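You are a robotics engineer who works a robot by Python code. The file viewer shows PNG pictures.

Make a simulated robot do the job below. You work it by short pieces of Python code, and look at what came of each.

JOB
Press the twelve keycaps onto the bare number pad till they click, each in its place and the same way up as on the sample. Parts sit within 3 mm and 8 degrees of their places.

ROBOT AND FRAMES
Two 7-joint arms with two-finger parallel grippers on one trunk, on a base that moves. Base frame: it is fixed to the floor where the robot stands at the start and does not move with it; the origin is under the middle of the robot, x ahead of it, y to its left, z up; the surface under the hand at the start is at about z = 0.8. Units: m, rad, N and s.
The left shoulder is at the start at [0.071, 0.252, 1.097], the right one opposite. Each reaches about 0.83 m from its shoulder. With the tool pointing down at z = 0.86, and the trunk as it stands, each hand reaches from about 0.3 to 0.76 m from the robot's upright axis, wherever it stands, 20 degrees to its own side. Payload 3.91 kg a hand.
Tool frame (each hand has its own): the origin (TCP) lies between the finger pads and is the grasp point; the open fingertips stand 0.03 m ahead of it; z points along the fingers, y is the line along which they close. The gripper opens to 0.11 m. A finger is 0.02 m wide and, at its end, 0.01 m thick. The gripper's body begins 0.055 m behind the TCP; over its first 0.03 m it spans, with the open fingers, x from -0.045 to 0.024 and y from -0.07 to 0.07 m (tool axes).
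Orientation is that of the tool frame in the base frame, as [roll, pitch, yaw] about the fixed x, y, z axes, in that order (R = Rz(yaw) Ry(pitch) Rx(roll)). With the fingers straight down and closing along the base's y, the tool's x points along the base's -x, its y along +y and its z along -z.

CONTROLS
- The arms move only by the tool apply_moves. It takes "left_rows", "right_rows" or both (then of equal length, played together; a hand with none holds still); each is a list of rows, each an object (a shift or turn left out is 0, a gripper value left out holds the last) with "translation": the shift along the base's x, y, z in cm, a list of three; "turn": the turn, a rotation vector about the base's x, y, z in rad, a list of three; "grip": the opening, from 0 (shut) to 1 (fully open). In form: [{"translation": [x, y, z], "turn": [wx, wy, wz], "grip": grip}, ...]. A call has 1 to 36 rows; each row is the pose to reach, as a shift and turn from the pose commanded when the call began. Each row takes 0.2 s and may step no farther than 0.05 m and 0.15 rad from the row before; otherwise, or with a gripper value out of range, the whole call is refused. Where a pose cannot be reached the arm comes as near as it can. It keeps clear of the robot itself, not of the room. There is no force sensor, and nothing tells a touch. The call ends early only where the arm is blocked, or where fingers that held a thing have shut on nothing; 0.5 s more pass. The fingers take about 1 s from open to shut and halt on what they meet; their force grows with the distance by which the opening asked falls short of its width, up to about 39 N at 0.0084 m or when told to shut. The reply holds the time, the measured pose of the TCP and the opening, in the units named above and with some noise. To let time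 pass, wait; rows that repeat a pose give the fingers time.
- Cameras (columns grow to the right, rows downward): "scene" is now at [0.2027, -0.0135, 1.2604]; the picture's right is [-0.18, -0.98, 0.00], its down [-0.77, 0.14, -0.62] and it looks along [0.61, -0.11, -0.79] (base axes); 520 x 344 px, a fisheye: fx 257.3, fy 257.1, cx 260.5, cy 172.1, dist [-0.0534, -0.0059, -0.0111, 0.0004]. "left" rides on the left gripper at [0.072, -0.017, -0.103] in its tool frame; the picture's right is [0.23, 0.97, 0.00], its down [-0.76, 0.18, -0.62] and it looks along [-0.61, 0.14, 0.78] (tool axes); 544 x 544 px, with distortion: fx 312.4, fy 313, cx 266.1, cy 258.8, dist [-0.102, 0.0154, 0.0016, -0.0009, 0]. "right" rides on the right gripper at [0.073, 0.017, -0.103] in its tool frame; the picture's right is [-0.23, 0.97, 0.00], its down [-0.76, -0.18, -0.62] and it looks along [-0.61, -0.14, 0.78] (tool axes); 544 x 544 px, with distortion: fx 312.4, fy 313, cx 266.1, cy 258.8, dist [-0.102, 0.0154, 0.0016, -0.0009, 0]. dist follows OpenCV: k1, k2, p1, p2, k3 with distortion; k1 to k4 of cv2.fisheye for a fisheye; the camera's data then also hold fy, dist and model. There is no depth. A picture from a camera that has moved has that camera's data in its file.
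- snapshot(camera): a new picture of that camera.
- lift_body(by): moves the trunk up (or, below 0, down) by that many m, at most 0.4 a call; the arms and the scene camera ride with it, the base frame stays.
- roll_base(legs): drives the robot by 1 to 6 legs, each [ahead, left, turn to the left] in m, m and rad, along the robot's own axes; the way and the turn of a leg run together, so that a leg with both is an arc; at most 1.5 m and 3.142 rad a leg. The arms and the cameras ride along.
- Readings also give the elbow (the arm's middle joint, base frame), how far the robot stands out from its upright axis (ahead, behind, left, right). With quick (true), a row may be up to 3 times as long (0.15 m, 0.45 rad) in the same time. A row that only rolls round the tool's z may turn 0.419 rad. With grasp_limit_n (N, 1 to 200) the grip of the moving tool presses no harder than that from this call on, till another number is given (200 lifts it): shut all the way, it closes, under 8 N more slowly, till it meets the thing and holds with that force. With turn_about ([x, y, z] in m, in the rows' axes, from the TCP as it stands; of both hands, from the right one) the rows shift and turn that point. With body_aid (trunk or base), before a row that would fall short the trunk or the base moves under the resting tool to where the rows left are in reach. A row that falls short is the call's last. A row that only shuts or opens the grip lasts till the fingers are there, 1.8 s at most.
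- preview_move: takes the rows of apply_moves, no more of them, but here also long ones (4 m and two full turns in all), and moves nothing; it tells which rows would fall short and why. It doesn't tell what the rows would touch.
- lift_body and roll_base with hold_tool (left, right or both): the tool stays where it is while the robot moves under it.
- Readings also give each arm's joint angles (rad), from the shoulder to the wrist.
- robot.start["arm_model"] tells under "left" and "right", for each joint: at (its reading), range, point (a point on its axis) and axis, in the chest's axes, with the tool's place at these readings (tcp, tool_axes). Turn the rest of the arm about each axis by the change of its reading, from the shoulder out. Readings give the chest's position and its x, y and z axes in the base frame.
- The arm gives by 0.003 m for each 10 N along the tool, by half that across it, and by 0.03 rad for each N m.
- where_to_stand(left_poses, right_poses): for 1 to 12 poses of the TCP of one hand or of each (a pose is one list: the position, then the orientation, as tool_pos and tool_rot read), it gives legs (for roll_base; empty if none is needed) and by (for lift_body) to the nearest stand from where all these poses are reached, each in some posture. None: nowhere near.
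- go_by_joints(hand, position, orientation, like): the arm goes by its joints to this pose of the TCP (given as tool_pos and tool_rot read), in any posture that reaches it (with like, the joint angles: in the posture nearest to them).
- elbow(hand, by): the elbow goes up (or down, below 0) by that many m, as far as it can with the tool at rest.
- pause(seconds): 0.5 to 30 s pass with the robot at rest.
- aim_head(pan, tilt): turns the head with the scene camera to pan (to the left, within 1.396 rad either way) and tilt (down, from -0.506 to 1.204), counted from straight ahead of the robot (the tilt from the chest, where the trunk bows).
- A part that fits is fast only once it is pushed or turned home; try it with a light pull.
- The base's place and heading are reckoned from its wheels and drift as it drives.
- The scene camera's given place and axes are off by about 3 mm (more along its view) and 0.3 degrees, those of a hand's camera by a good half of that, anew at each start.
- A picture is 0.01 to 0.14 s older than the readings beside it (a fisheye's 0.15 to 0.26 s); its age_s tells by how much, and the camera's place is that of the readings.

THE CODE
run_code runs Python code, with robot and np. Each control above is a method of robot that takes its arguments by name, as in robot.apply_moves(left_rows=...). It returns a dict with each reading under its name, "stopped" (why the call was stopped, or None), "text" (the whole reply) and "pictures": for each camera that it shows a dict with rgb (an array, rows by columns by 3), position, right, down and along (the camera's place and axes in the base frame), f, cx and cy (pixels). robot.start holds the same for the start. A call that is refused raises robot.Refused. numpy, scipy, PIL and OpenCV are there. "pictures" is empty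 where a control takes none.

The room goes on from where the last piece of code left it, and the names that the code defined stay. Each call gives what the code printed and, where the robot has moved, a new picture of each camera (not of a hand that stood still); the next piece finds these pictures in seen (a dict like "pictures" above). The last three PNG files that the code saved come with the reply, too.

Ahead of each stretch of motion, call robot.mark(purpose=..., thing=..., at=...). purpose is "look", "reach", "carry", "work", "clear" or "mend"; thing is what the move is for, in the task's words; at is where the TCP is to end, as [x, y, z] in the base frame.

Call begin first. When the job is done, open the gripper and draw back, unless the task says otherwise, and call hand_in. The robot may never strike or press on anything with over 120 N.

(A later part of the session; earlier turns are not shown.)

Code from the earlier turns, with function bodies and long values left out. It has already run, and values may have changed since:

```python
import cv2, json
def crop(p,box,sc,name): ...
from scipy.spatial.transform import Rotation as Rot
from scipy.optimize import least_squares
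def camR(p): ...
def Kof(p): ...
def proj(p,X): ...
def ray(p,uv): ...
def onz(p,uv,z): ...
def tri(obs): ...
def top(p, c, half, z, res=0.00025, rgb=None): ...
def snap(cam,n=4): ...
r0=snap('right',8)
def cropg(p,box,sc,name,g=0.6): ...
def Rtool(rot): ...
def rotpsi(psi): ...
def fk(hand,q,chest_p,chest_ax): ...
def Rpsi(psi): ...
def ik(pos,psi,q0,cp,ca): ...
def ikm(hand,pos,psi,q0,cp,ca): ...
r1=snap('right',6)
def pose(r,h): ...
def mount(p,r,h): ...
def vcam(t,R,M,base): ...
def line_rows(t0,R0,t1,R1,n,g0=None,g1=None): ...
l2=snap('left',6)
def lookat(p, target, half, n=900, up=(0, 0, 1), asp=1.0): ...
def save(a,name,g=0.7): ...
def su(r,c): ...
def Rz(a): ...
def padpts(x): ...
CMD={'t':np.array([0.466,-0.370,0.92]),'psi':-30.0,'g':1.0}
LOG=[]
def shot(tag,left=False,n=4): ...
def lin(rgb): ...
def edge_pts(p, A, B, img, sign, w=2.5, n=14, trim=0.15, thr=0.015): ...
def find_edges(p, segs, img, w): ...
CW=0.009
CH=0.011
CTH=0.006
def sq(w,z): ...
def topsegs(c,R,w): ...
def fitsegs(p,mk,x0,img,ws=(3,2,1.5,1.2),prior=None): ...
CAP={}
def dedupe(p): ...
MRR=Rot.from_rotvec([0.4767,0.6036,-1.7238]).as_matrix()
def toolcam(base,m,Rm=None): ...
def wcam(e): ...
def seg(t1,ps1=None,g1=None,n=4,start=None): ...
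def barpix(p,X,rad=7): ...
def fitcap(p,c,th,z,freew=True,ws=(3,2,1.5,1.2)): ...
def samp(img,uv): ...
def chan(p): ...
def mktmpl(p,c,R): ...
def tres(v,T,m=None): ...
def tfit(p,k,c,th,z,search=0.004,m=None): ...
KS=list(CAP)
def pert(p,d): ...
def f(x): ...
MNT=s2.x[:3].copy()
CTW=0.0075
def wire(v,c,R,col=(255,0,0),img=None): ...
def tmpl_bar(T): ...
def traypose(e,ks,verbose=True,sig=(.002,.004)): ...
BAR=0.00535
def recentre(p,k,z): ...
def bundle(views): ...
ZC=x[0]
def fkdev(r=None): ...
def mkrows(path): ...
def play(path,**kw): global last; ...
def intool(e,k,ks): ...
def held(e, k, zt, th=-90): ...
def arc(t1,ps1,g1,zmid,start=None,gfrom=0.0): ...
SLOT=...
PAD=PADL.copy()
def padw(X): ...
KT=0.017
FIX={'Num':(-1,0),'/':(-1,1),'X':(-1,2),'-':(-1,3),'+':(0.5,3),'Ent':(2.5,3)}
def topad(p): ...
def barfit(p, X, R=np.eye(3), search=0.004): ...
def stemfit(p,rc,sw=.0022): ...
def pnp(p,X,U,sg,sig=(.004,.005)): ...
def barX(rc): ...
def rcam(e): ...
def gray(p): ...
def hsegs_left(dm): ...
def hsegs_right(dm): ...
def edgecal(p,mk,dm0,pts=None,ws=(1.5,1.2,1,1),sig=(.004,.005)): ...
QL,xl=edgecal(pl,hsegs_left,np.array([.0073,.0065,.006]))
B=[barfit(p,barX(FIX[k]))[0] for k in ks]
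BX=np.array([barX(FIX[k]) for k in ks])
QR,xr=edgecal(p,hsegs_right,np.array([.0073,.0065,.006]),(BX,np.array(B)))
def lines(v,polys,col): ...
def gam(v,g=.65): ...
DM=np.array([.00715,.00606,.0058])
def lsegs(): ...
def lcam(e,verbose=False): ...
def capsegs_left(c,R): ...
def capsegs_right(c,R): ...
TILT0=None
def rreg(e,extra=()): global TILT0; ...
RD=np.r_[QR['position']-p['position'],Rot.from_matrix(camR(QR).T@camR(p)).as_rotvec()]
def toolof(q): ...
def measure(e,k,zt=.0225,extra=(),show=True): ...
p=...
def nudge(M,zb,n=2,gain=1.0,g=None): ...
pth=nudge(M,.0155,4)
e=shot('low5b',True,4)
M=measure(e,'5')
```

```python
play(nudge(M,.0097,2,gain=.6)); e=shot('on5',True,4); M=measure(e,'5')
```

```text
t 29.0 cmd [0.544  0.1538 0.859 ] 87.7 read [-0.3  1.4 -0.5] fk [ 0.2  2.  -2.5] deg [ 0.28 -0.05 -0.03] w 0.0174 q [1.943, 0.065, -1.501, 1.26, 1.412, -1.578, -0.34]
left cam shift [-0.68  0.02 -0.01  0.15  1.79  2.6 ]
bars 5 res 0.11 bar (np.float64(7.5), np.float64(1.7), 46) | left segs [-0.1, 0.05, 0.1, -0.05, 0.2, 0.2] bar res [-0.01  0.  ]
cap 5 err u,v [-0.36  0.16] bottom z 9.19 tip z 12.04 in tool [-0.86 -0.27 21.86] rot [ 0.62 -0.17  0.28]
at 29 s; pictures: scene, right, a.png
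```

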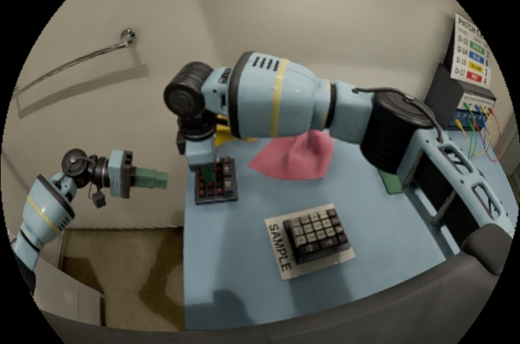

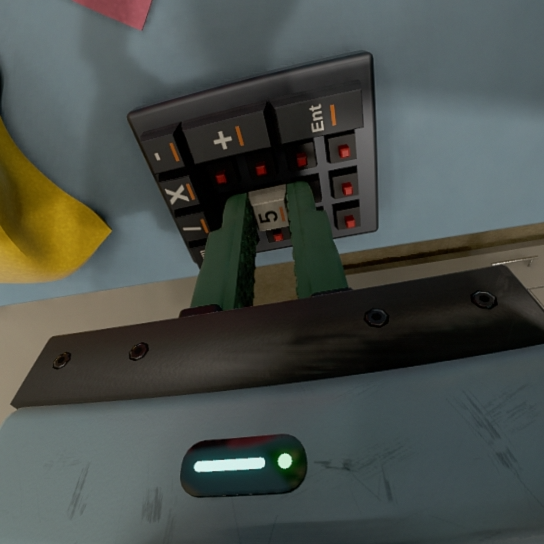

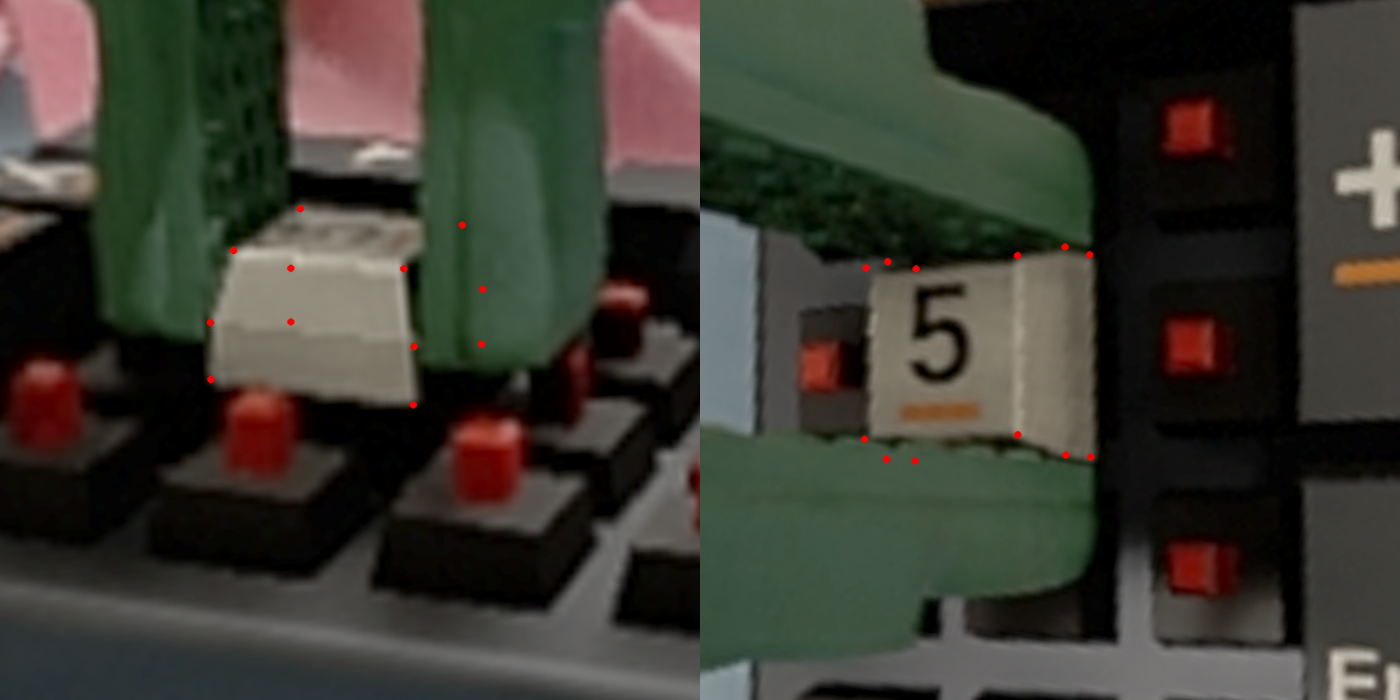

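```python
tgt=CMD['t']+[0,0,.011]
robot.mark(purpose='work',thing='keycap 5 (let go, then press it home)',at=(CMD['t']+[0,0,.002]).tolist())
play([(CMD['t'],CMD['psi'],.022/.11)]+seg(tgt,None,.022/.11,n=2)); e=shot('rel5',True,4)
def placed(e,k,zguess,extra=()):
    qr,n,rs=rreg(e,extra); t,R=toolof(qr)
    return measure(e,k,zt=t[2]-zguess,extra=extra)
M=placed(e,'5',.0185)
```

```text
t 30.3 cmd [0.544  0.1538 0.87  ] 87.7 read [-1.1  0.3 -1.4] fk [ 0.1  2.1 -1.4] deg [ 0.28 -0.05 -0.03] w 0.0222 q [1.974, 0.068, -1.51, 1.269, 1.442, -1.581, -0.333]
left cam shift [-0.89 -0.13 -0.01  0.4   0.2   2.7 ]
bars 5 res 0.07 bar (np.float64(7.5), np.float64(1.7), 40) | left segs [-0.08, 0.26, 0.05, -0.15, 0.19, 0.12] bar res [ 0.02 -0.01]
cap 5 err u,v [-0.01  0.27] bottom z 7.32 tip z 23.52 in tool [-1.17 -1.09 35.22] rot [ 0.62 -0.18  0.27]
at 30 s; pictures: scene, right, a.png
```

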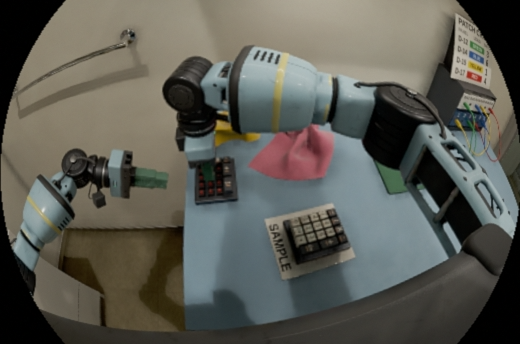

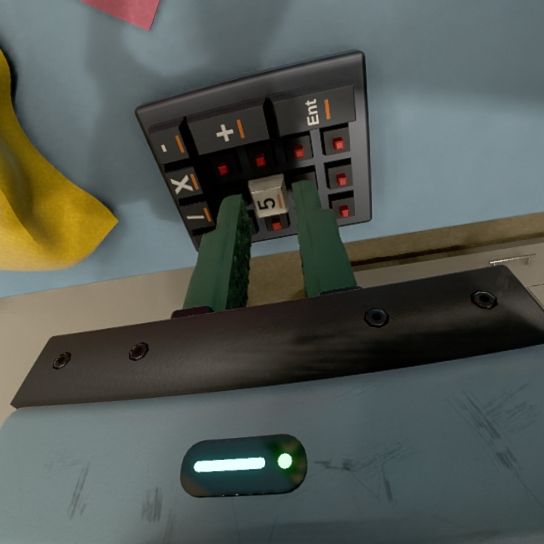

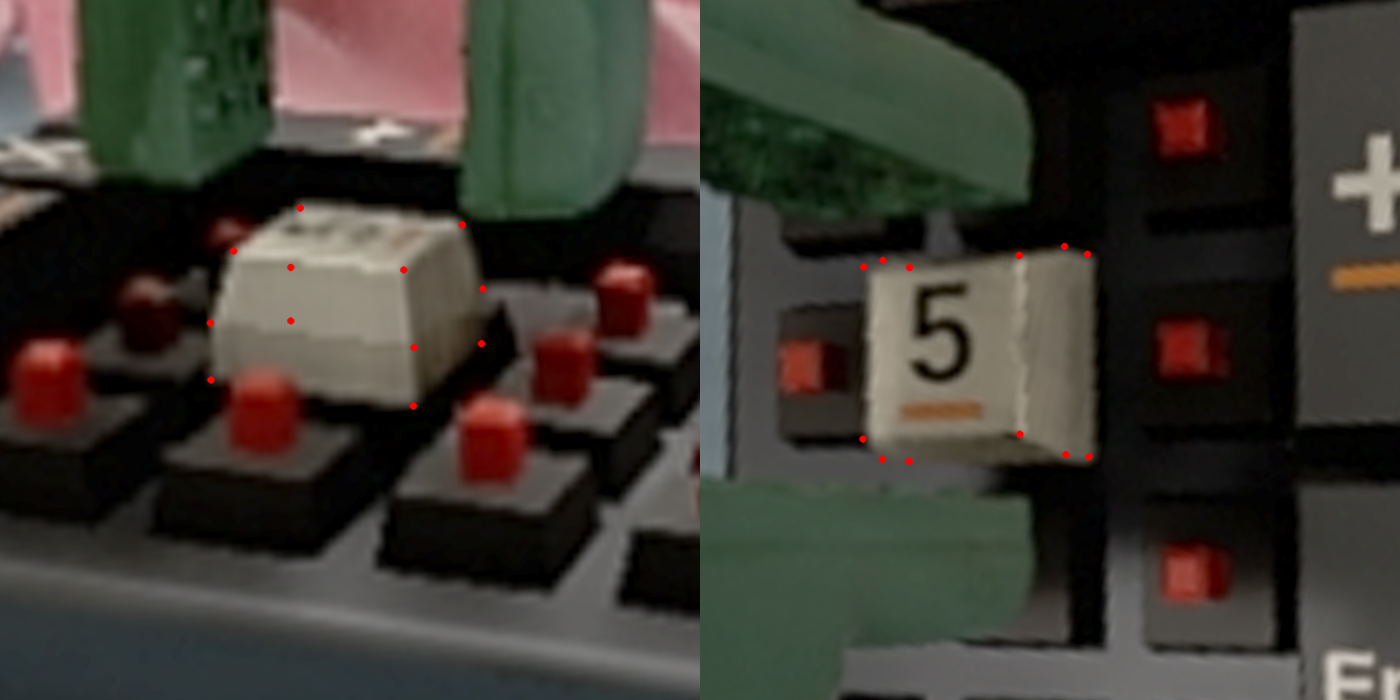

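```python
d=Rpsi(CMD['psi'])@np.r_[M['ct'][:2],0]; t1=CMD['t']+d; t2=t1+[0,0,-.011]
robot.mark(purpose='work',thing='keycap 5 (press till it clicks)',at=t2.tolist())
play([(CMD['t'],CMD['psi'],0),(t1-[0,0,.003],CMD['psi'],0),(t1-[0,0,.006],CMD['psi'],0),(t1-[0,0,.009],CMD['psi'],0),(t2,CMD['psi'],0)])
e=shot('press5',True,4)
def leftcap(e,k,z0,show=True,segs=(0,1,2,3,4,5)):
    ql=lcam(e); a=e['l']['rgb'].astype(float); il2=np.minimum(a[...,0],a[...,1])/255.; s=su(*SLOT[k]); x=np.array([0,z0])
    mk=lambda x:[capsegs_left(np.array([s[0]+x[0],s[1],x[1]+CH]),np.eye(3))[i] for i in segs]
    x,r,E=fitsegs(ql,mk,x,il2,ws=(2,1.5,1),prior=lambda y:(y-[0,z0])/.02)
    print('left view: cap',k,'du',round(x[0]*1e3,2),'bottom z',round(x[1]*1e3,2),'r',round(r,2),len(E))
    if show:
        v=gam(lookat(ql,np.r_[s,.013],.04,1200,asp=.55),.75); wire(v,np.r_[s,KT],np.eye(3)); save(v,'b.png',1)
    return x
leftcap(e,'5',.0065); qr,n,rs=rreg(e); t,R=toolof(qr); print('tip',((t+R@[0,0,.03]-np.r_[su(1,1),0])*1e3).round(2),n,rs)
```

```text
t 32.9 cmd [0.5451 0.1549 0.859 ] 87.7 read [-1.2  1.1  3.5] fk [0.4 2.7 2.7] deg [ 0.28 -0.1  -0.03] w 0.0 q [1.962, 0.061, -1.513, 1.255, 1.431, -1.571, -0.34]
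left view: cap 5 du -0.09 bottom z 6.17 r 0.11 62
tip [-0.11  0.26 17.16] 5 0.07533624904584713
at 33 s; pictures: scene, right, b.png
```

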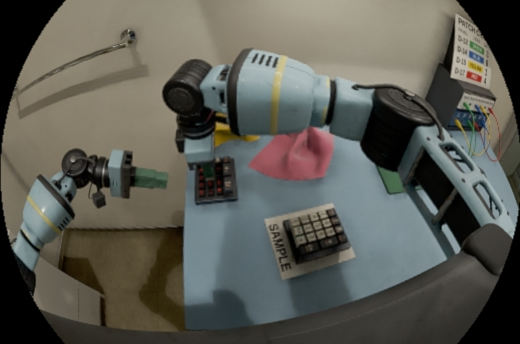

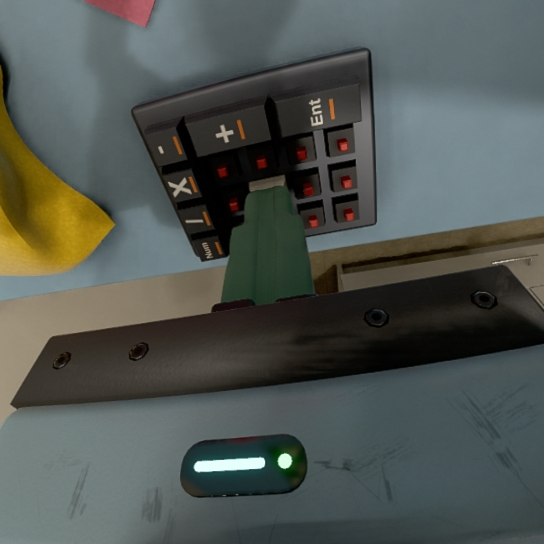

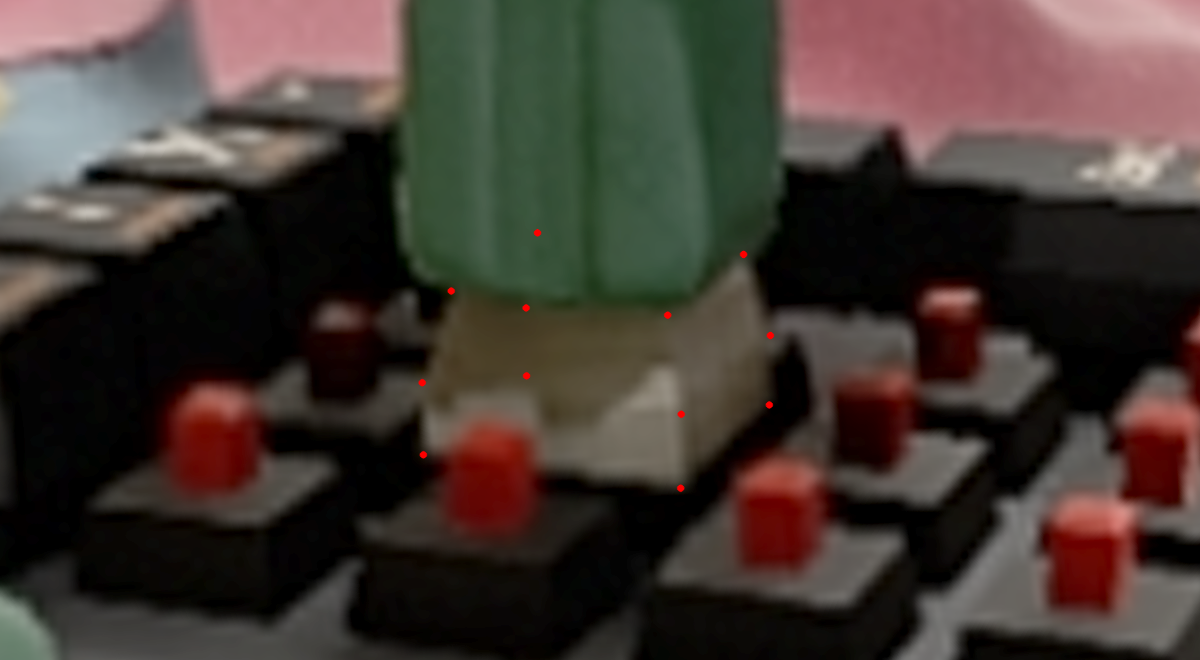

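```python
GO=.028/.11
ON=['5']
def arc(t1,ps1,g1,zmid,start=None,gfrom=0.0):
    t0,ps0,g0=start if start is not None else (CMD['t'],CMD['psi'],CMD['g']); t0=np.array(t0,float); t1=np.array(t1,float)
    for n in range(8,34):
        u=(np.arange(n)+.5)/n; v=np.minimum(1,np.minimum(u*n/2.5,(1-u)*n/4.0)); s=np.cumsum(v)/v.sum()
        bump=np.abs(np.sin(np.pi*np.arange(1,n+1)/n)); bump[-1]=0
        P=t0+(t1-t0)*s[:,None]; P[:,2]+=(zmid-(t0[2]+t1[2])/2)*bump; A=ps0+(ps1-ps0)*s
        if np.linalg.norm(np.diff(np.vstack([t0,P]),axis=0),axis=1).max()<.048 and np.abs(np.radians(np.diff(np.r_[ps0,A]))).max()<.148: break
    return [(P[i],A[i],g1 if s[i]>=gfrom else g0) for i in range(n)]
def pickpsi(k):
    ps=CAP[k][2]+90
    return ps-360 if ps>200 else ps
TOFF=np.array([.0003,.0003,0])
def go_pick(k):
    tgt=np.r_[CAP[k][:2],ZC+.03+.008]+TOFF
    up=[(CMD['t']+[0,0,.010],CMD['psi'],CMD['g']),(CMD['t']+[0,0,.022],CMD['psi'],GO)]
    pth=up+arc(tgt,pickpsi(k),GO,.925,start=up[-1])
    pv=robot.preview_move(right_rows=mkrows(pth))
    assert 'every row' in pv['text'],pv['text']
    robot.mark(purpose='reach',thing='keycap '+k,at=(tgt-[0,0,.0165]).tolist())
    play(pth); return shot('pre'+k,True)
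def visible(e,k0=None):
    # tray caps not hidden by the fingers or the gripper body
    p=wcam(e); tc=toolcam(e['p'],MNT); w=max(e['read']['right_gripper_width'],0)/2; m=np.zeros((544,544),np.uint8)
    for s in (-1,1):
        Q=[[x,s*y,z] for x in(-.0105,.0105) for y,z in[(w,.031),(w+.0105,.031),(w,-.055),(w+.02,-.055),(w+.016,.005)]]
        cv2.fillConvexPoly(m,cv2.convexHull(proj(tc,Q).astype(np.int32)),1)
    cv2.fillConvexPoly(m,np.array([(30,332),(510,262),(544,300),(544,544),(0,544)]),1); out=[]
    for k in KS:
        if k in ON: continue
        uv=proj(p,np.r_[CAP[k][:2],ZC]+sq(.0072,0)@Rz(np.radians(CAP[k][2])).T).round().astype(int)
        if k==k0 or (uv.min()>3 and uv.max()<540 and not m[uv[:,1],uv[:,0]].any()): out.append(k)
    return out
e=go_pick('6'); leftcap(e,'5',.0065)
c,x=intool(e,'6',visible(e,'6'))
```

```text
t 36.8 cmd [ 0.5153 -0.3483  0.853 ] 186.2 read [-0.6  0.9 -1.4] fk [-1.1  1.3 -2.6] deg [ 0.29  0.32 -0.25] w 0.0281 q [1.88, 1.201, -1.454, 1.56, 1.499, -1.489, -2.885]
left view: cap 5 du -0.04 bottom z 6.2 r 0.1 54
seen [('.', np.float64(0.36)), ('2', np.float64(0.35)), ('6', np.float64(0.28)), ('4', np.float64(0.22)), ('9', np.float64(0.39)), ('7', np.float64(0.24)), ('00', np.float64(0.21))] res 1.3 tip dev mm [-1.52 -0.12 -0.56] rot [ 0.29 -0.   -0.51]
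cap 6 in tool [ 1.22  0.28 37.44] moved [0.03 0.06 0.81] r 0.28
at 37 s; pictures: scene, right, b.png
```

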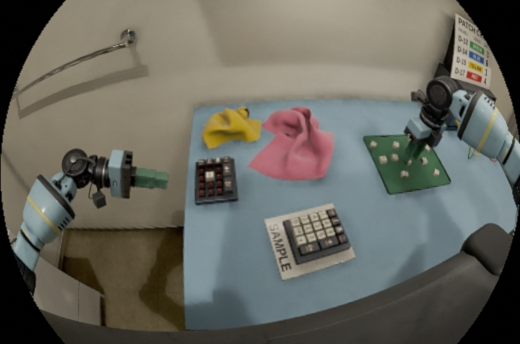

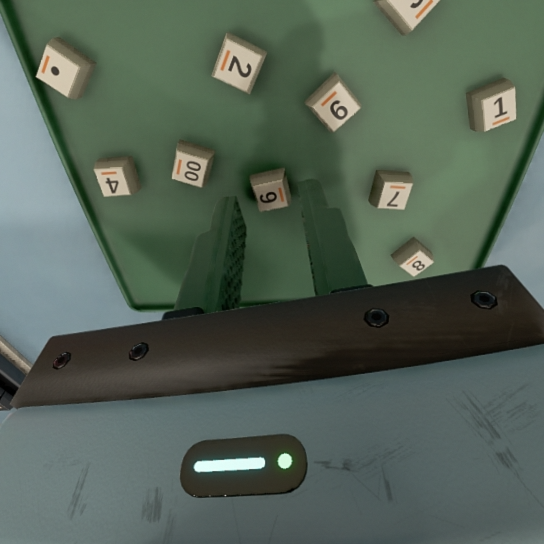

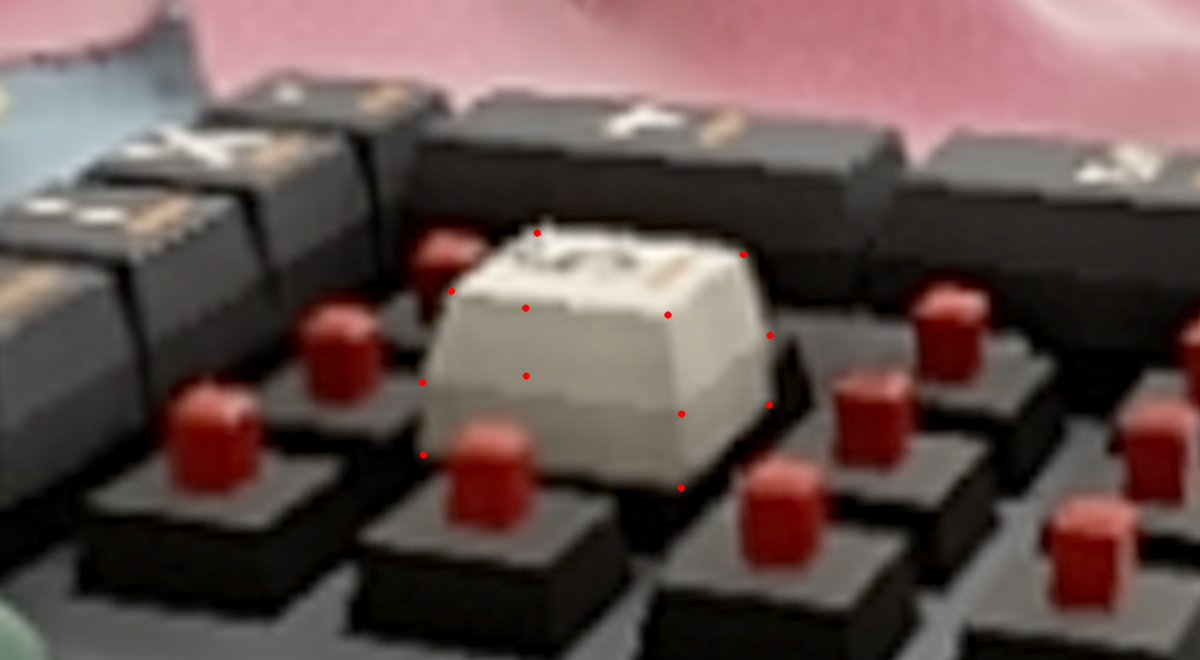

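```python
def refresh(e,ks):
    q,t,R=traypose(e,ks,False)
    for k in ks:
        x,r=tfit(q,k,CAP[k],CAP[k][2],ZC)
        if r<.42 and np.linalg.norm(x[:2]-CAP[k][:2])<.0006: CAP[k][:2]=(CAP[k][:2]+x[:2])/2
refresh(e,visible(e,'6'))
save(lookat(wcam(e),np.r_[CAP['6'][:2],ZC],.015,400,up=Rz(np.radians(CAP['6'][2]))[:,0]),'b.png')
def grab(k,c,depth=.0085,lo=.0074,hi=.0100):
    d=Rpsi(CMD['psi'])@(c-[0,0,.03-depth]); d[:2]*=.75; tgt=CMD['t']+d
    robot.mark(purpose='reach',thing='keycap '+k,at=tgt.tolist())
    play(seg(tgt,n=3)); e=shot('at'+k); c,x=intool(e,k,visible(e,k)); dp=.03-c[2]
    if not(lo<dp<hi and abs(c[0])<.002 and abs(c[1])<.002): print('NOT CLOSED, depth',dp); return None
    play([(CMD['t'],CMD['psi'],0.0)],grasp_limit_n=8); e=shot('grip'+k); ks=visible(e)
    if len(ks)>=2: c,x=intool(e,k,[a for a in ks if a!=k])
    cropg(e['p'],(220,150,320,250),6,'c.png',0.7)
    return c
c=grab('6',c)
```

```text
t 37.9 cmd [ 0.5163 -0.3484  0.837 ] 186.2 read [ 0.4  0.2 -2.1] fk [-1.   1.3 -3.6] deg [0.18 0.25 0.2 ] w 0.0281 q [1.848, 1.189, -1.459, 1.541, 1.489, -1.456, -2.899]
seen [('.', np.float64(0.38)), ('2', np.float64(0.37)), ('6', np.float64(0.3)), ('4', np.float64(0.2)), ('9', np.float64(0.34)), ('7', np.float64(0.27)), ('00', np.float64(0.22))] res 1.0 tip dev mm [-0.82 -0.19 -1.08] rot [ 0.26  0.07 -0.01]
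cap 6 in tool [-0.35 -0.14 20.97] moved [0.05 0.02 0.33] r 0.31
t 39.0 cmd [ 0.5163 -0.3484  0.837 ] 186.2 read [ 0.4  0.4 -2. ] fk [-1.1  2.  -3.5] deg [0.18 0.25 0.2 ] w 0.0172 q [1.848, 1.189, -1.459, 1.543, 1.489, -1.456, -2.899]
seen [('.', np.float64(0.38)), ('2', np.float64(0.37)), ('4', np.float64(0.21)), ('9', np.float64(0.33)), ('7', np.float64(0.28)), ('00', np.float64(0.22))] res 0.9 tip dev mm [-0.87 -0.08 -0.97] rot [ 0.25  0.04 -0.02]
cap 6 in tool [-0.36 -0.19 21.08] moved [-0.02  0.19 -0.32] r 0.36
at 39 s; pictures: scene, right, b.png, c.png
```

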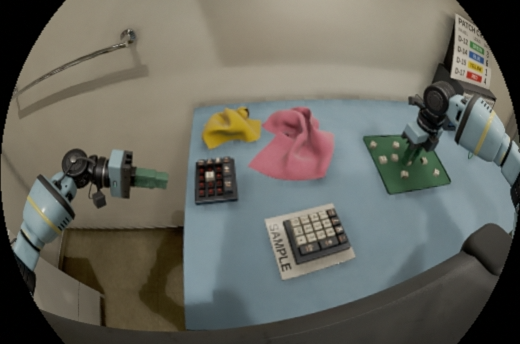

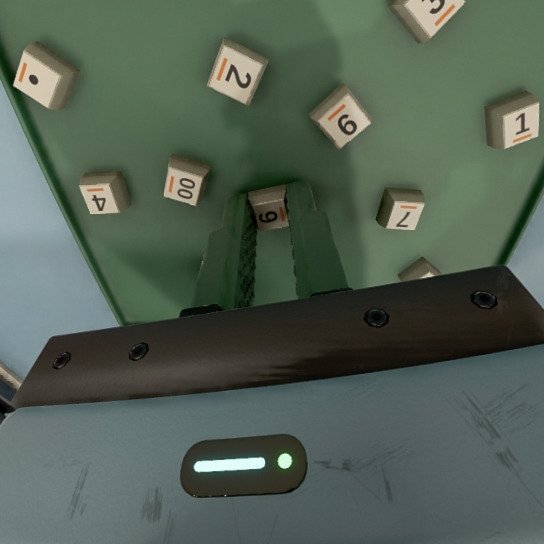

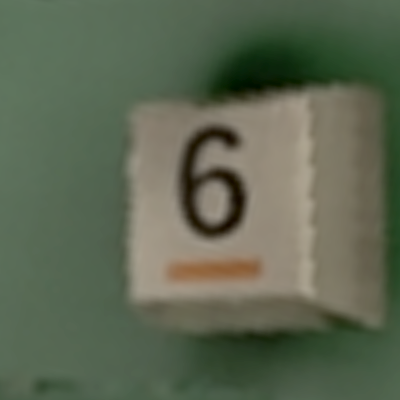

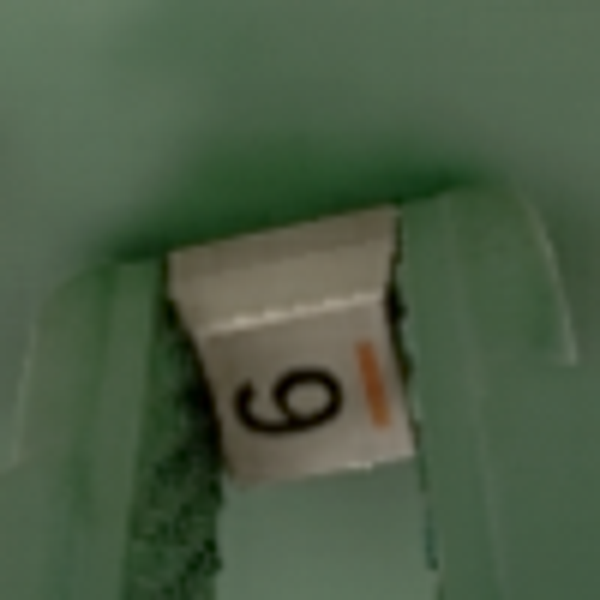

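```python
def tipof(e): 
    t,R=toolof(rreg(e)[0]); return t+R@[0,0,.03]
offs=[ee['t']-padw(tipof(ee)) for ee in LOG if ee['tag'] in('hov5','low5','low5b','on5','rel5')]; print((np.array(offs)*1e3).round(1))
POFF=np.mean(offs[1:],0)
def cmd_for(k,tipz,ct=(0,0,0)): return padw(np.r_[su(*SLOT[k]),tipz]-Rpsi(90)@[ct[0],ct[1],0])+POFF
PSIP=87.45
def carry(k,c,tipz=.026):
    tgt=cmd_for(k,tipz,c); up=[(CMD['t']+[0,0,.006],CMD['psi'],0),(CMD['t']+[0,0,.02],CMD['psi'],0)]
    pth=up+arc(tgt,PSIP,0,.925,start=up[-1])
    pv=robot.preview_move(right_rows=mkrows(pth)); assert 'every row' in pv['text'],pv['text']
    robot.mark(purpose='carry',thing='keycap '+k,at=cmd_for(k,.013,c).tolist())
    play(pth); e=shot('hov'+k,True); return e,measure(e,k,c[2])
e,M=carry('6',c)
```

```text
[[-3.3  2.2 29.5]
 [-3.6  1.3 29.7]
 [-3.1  1.  30.2]
 [-2.9  1.  30.6]
 [-2.4  1.3 30.1]]
t 43.0 cmd [0.5436 0.1354 0.8725] 87.4 read [ 0.4  2.6 -1.1] fk [ 1.5  3.4 -1.6] deg [-0.12 -0.14  0.13] w 0.0172 q [1.969, 0.113, -1.496, 1.312, 1.433, -1.599, -0.335]
left cam shift [-0.87 -0.01 -0.02  0.19  0.11  2.75]
bars 4 res 0.10 bar (np.float64(7.5), np.float64(1.7), 44) | left segs [-0.56, 0.15, -0.1, -0.09, 0.06, 0.44] bar res [ 0.01 -0.  ]
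cap 6 err u,v [0.88 1.58] bottom z 24.03 tip z 26.12 in tool [-0.44 -0.24 21.09] rot [ 0.27 -0.31  0.12]
at 43 s; pictures: scene, right, a.png
```

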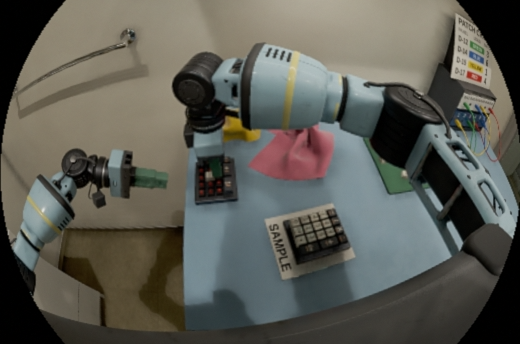

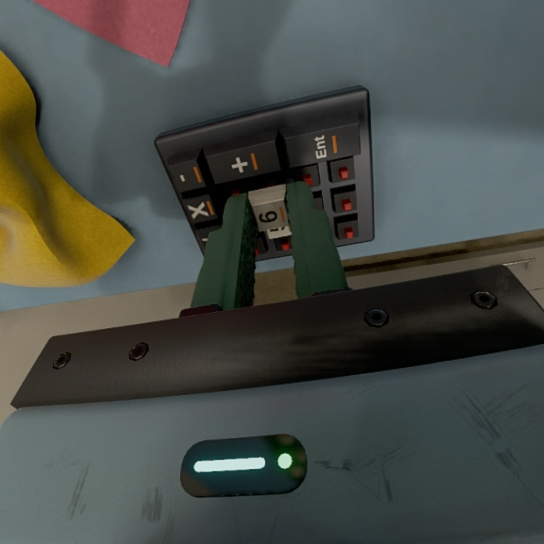

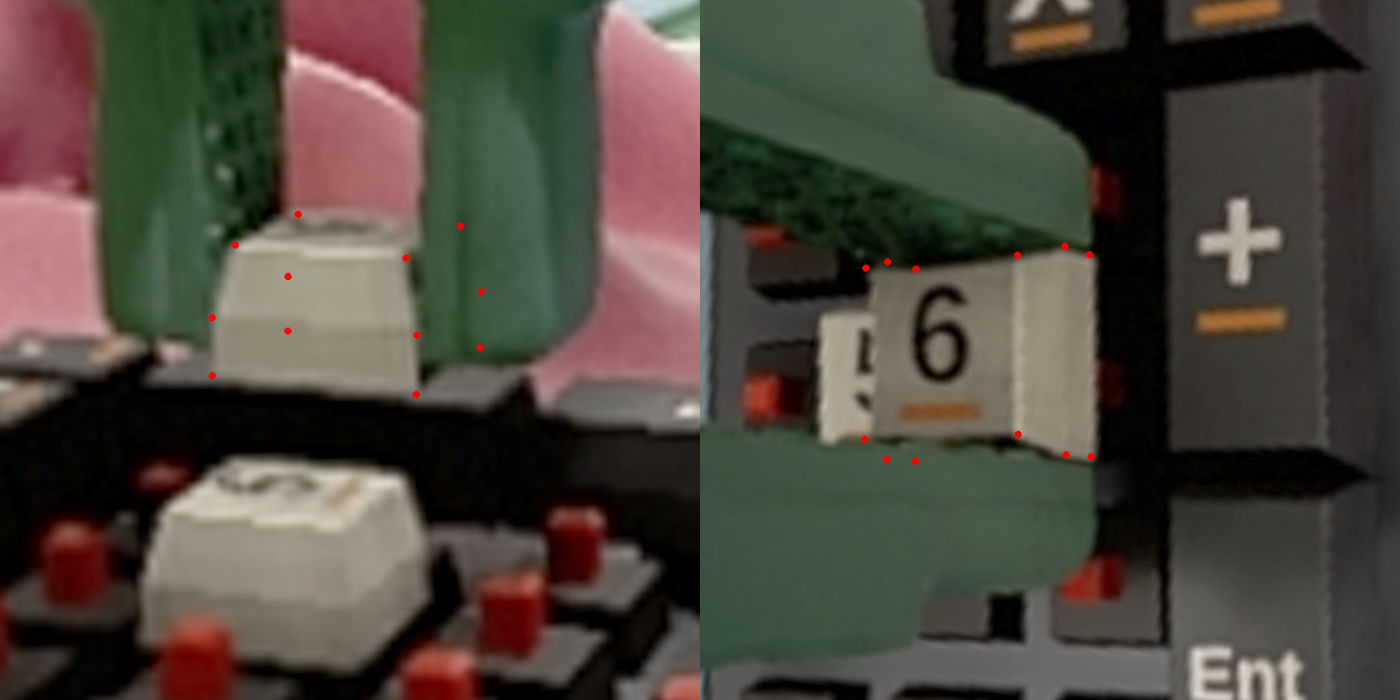

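```python
def track(e,k,ct):
    qr,n,rs=rreg(e); t,R=toolof(qr); Rc=R@Rpsi(90).T; c=t+R@ct
    ub,qb=barfit(qr,c+Rc@[-BAR,0,0],Rc,search=.002); slip=ub-proj(qr,c+Rc@[-BAR,0,0])
    bot=c+Rc@[0,0,-CH]; err=bot[:2]-su(*SLOT[k]); tip=t+R@[0,0,.03]
    print('cap',k,'err u,v',(err*1e3).round(2),'bottom',round(bot[2]*1e3,2),'tip',round(tip[2]*1e3,2),'slip px',slip.round(2),'rot',np.degrees(Rot.from_matrix(Rc).as_rotvec()).round(2),'bars',n,round(rs,2))
    return dict(err=err,bot=bot[2],tip=tip,ct=ct,slip=np.linalg.norm(slip),qr=qr)
play(nudge(M,.0145,3)); e=shot('low6',True); M=track(e,'6',M['ct'])
```

```text
t 43.8 cmd [0.5427 0.1338 0.8629] 87.5 read [-0.4  0.9 -0.2] fk [ 0.5  2.1 -1.5] deg [-0.13 -0.26  0.13] w 0.0172 q [1.953, 0.124, -1.503, 1.328, 1.419, -1.587, -0.33]
cap 6 err u,v [-1.1  -0.94] bottom 14.51 tip 16.59 slip px [-0.02 -0.04] rot [ 0.27 -0.42  0.13] bars 4 0.12
at 44 s; pictures: scene, right
```

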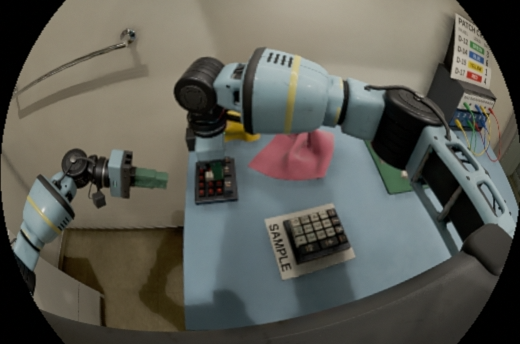

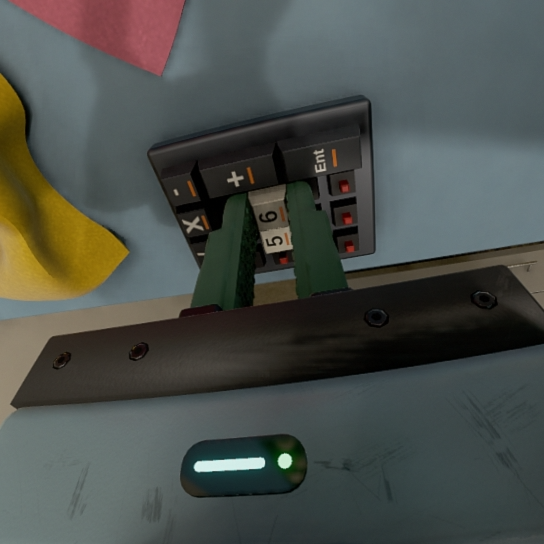

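```python
play(nudge(M,.0128,2,gain=.8)); e=shot('low6b',True); M=track(e,'6',M['ct'])
if np.abs(M['err']).max()<.0006:
    play(nudge(M,.0108,1,gain=.5)); e=shot('on6',True); M=track(e,'6',M['ct'])
save(lookat(lcam(e),np.r_[su(1,2),.017],.04,1200,asp=.55),'b.png')
```

```text
t 44.5 cmd [0.5436 0.1345 0.8612] 87.5 read [ 0.   0.6 -0.8] fk [ 0.7  2.8 -1.5] deg [-0.12 -0.14  0.13] w 0.0172 q [1.95, 0.119, -1.503, 1.318, 1.417, -1.583, -0.335]
cap 6 err u,v [-0.01 -0.11] bottom 12.51 tip 14.59 slip px [-0.03 -0.05] rot [ 0.28 -0.32  0.11] bars 4 0.12
t 45.0 cmd [0.5436 0.1346 0.8595] 87.5 read [ 0.   2.1 -0.1] fk [ 0.7  2.8 -1. ] deg [-0.12 -0.14  0.13] w 0.0172 q [1.948, 0.119, -1.504, 1.318, 1.415, -1.581, -0.335]
cap 6 err u,v [ 0.08 -0.13] bottom 11.26 tip 13.34 slip px [-0.01 -0.03] rot [ 0.28 -0.32  0.13] bars 4 0.13
at 45 s; pictures: scene, right, b.png
```

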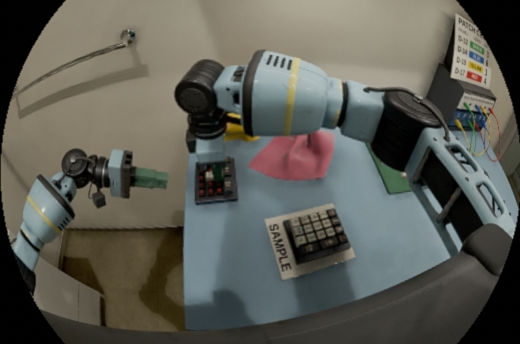

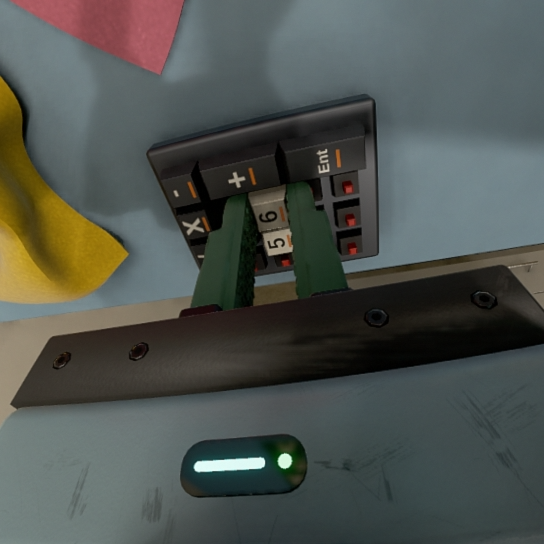

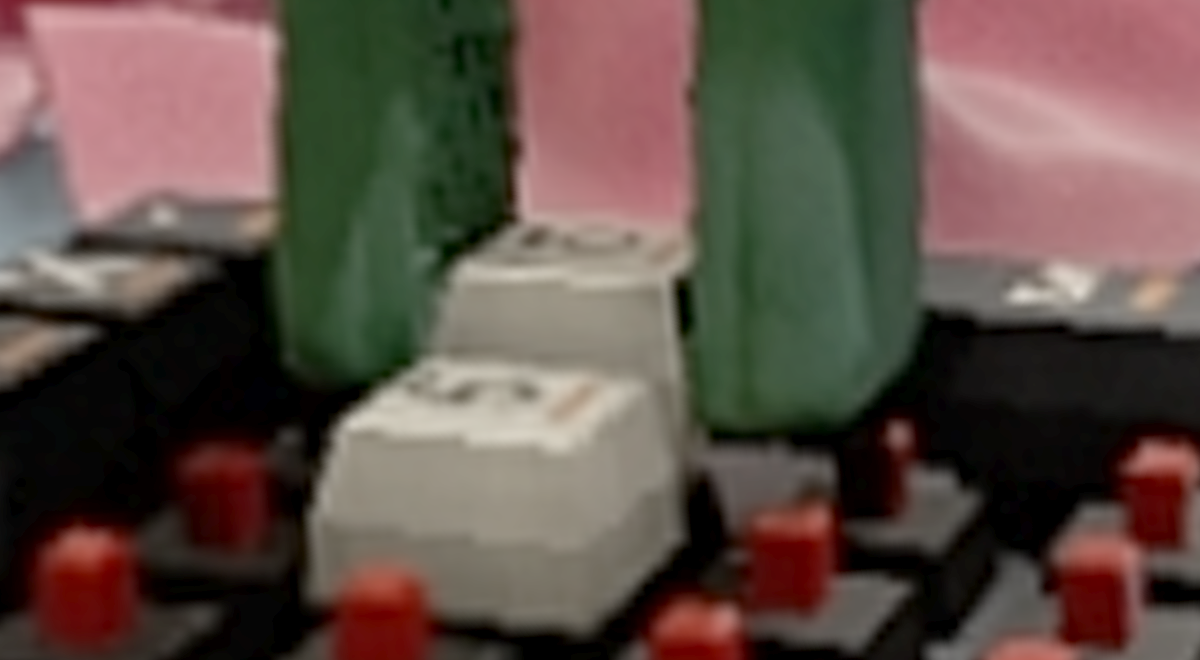

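```python
def seat(e,k,qr=None,z0=.0175):
    # height of a cap's top from its bar, if the cap is centred on its stem
    qr=rreg(e)[0] if qr is None else qr; X=barX(SLOT[k]); X[2]=z0
    u,qb=barfit(qr,X,search=.003); d=ray(qr,u)[0]; s=(X[1]-qr['position'][1])/d[1]; Y=qr['position']+s*d
    ok=abs(qb[0]-7.55)<.35 and qb[1]<2.3 and qb[2]>15
    return round((Y[2]-KT)*1e3,2),round((Y[0]-X[0])*1e3,2),ok
def view2(e,k,name='a.png'):
    c=np.r_[su(*SLOT[k]),KT]; v1=gam(lookat(lcam(e),c,.035,700),.75); v2=gam(lookat(rreg(e)[0],c,.035,700,up=(1,0,0)),.75)
    for v in (v1,v2):
        for uv in proj(v,c+sq(CTW,0)): cv2.circle(v['rgb'],tuple(int(a) for a in (uv*16).round()),40,(255,0,0),-1,cv2.LINE_AA,4)
    save(np.hstack([v1['rgb'],v2['rgb']]),name,1)
def release(k,M,tipz=.0225):
    tgt=CMD['t']+[0,0,tipz-M['tip'][2]]
    robot.mark(purpose='work',thing='keycap '+k+' (let go on its stem, then press it home)',at=tgt.tolist())
    play([(CMD['t'],CMD['psi'],.022/.11)]+seg(tgt,None,.022/.11,n=2)); e=shot('rel'+k,True); view2(e,k); s=seat(e,k); print('rests above home by, du, ok',s); return e,s
def press(k,e,over=.0048):
    tip=tipof(e); d=Rz(PAD[3])@np.r_[(su(*SLOT[k])-tip[:2])*.7,0]; t1=CMD['t']+d; dz=tip[2]-KT+over; t2=t1-[0,0,dz]
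    robot.mark(purpose='work',thing='keycap '+k+' (press till it clicks)',at=t2.tolist())
    play([(CMD['t'],CMD['psi'],0)]+[(t1-[0,0,dz*s],CMD['psi'],0) for s in (.35,.7,1)]); e=shot('press'+k,True)
    tp=tipof(e)-np.r_[su(*SLOT[k]),0]; print('tip on cap',(tp*1e3).round(2)); return e,tp
e,s=release('6',M)
```

```text
t 46.4 cmd [0.5436 0.1346 0.8687] 87.5 read [ 0.1  1.6 -1.2] fk [ 0.7  3.  -2.2] deg [-0.01 -0.15  0.13] w 0.0224 q [1.958, 0.119, -1.494, 1.321, 1.422, -1.595, -0.333]
rests above home by, du, ok (np.float64(1.32), np.float64(-0.04), True)
at 46 s; pictures: scene, right, a.png
```

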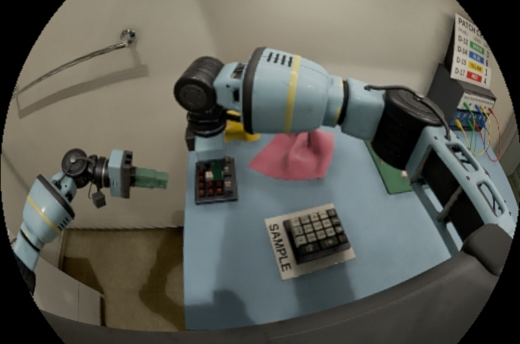

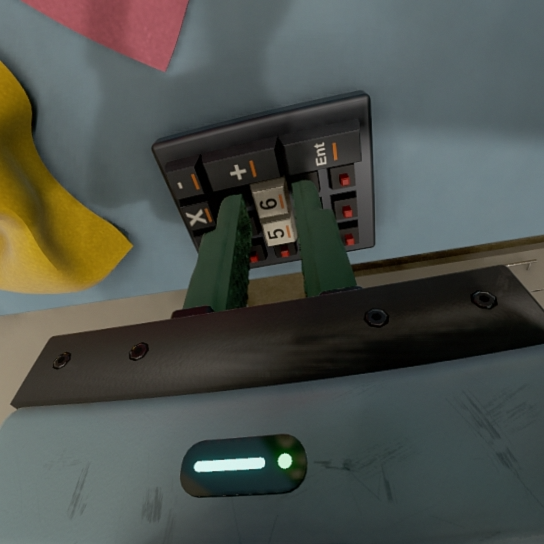

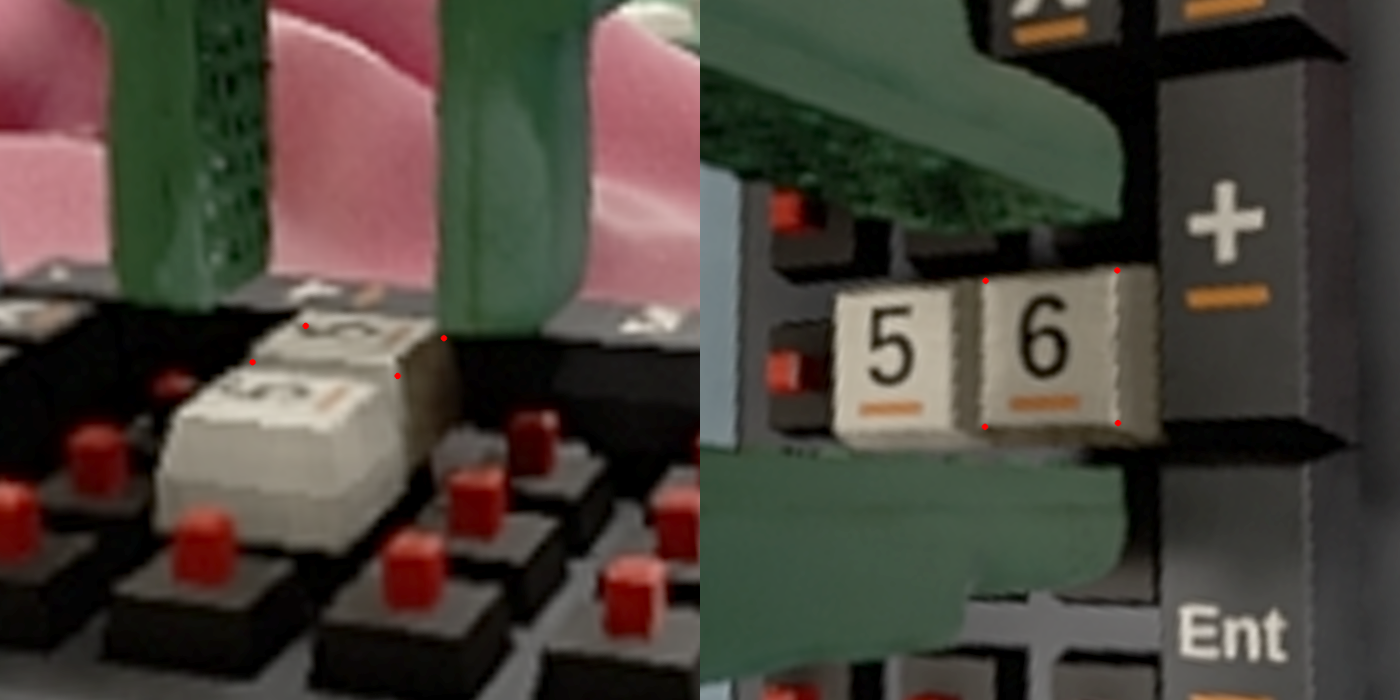

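```python
print('5:',seat(e,'5'))
e,tp=press('6',e); ON.append('6'); view2(e,'6')
EE={ee['tag']:ee for ee in LOG}
qa=traypose(EE['hover5'],[k for k in KS if k not in('00','5')],False)[0]; qb_=traypose(EE['pre6'],['.','2','6','4','9','7','00'],False)[0]
qc_=traypose(EE['slip5'],['0','00','6','8','4','.','2','9'],False)[0]
ims=[top(q_,CAP['.'][:2],.035,ZC-.011,.000125) for q_ in (qa,qb_)]; ims2=[top(q_,CAP['.'][:2]+o,.035,ZC-.011,.000125) for q_,o in ((r0,[-.002,-.0015]),(r1,[0,.002]))]
save(np.vstack([np.hstack(ims),np.hstack(ims2)]),'b.png',.8)
v=lookat(l2,(0.54,-0.26,0.81),0.07,1400,asp=.35); save(v,'c.png',.8); print(CAP['.'],CAP['3'])
```

```text
5: (np.float64(0.15), np.float64(0.03), True)
t 48.6 cmd [0.5438 0.1349 0.8591] 87.5 read [0.4 1.7 3.3] fk [0.1 2.7 1. ] deg [ 0.04 -0.32  0.19] w 0.0002 q [1.96, 0.12, -1.517, 1.321, 1.429, -1.573, -0.33]
tip on cap [-0.47 -0.51 17.08]
[   0.58527205   -0.26795425 -135.68107475] [ 0.59072208 -0.41138241 45.14411929]
at 49 s; pictures: scene, right, a.png, b.png, c.png
```

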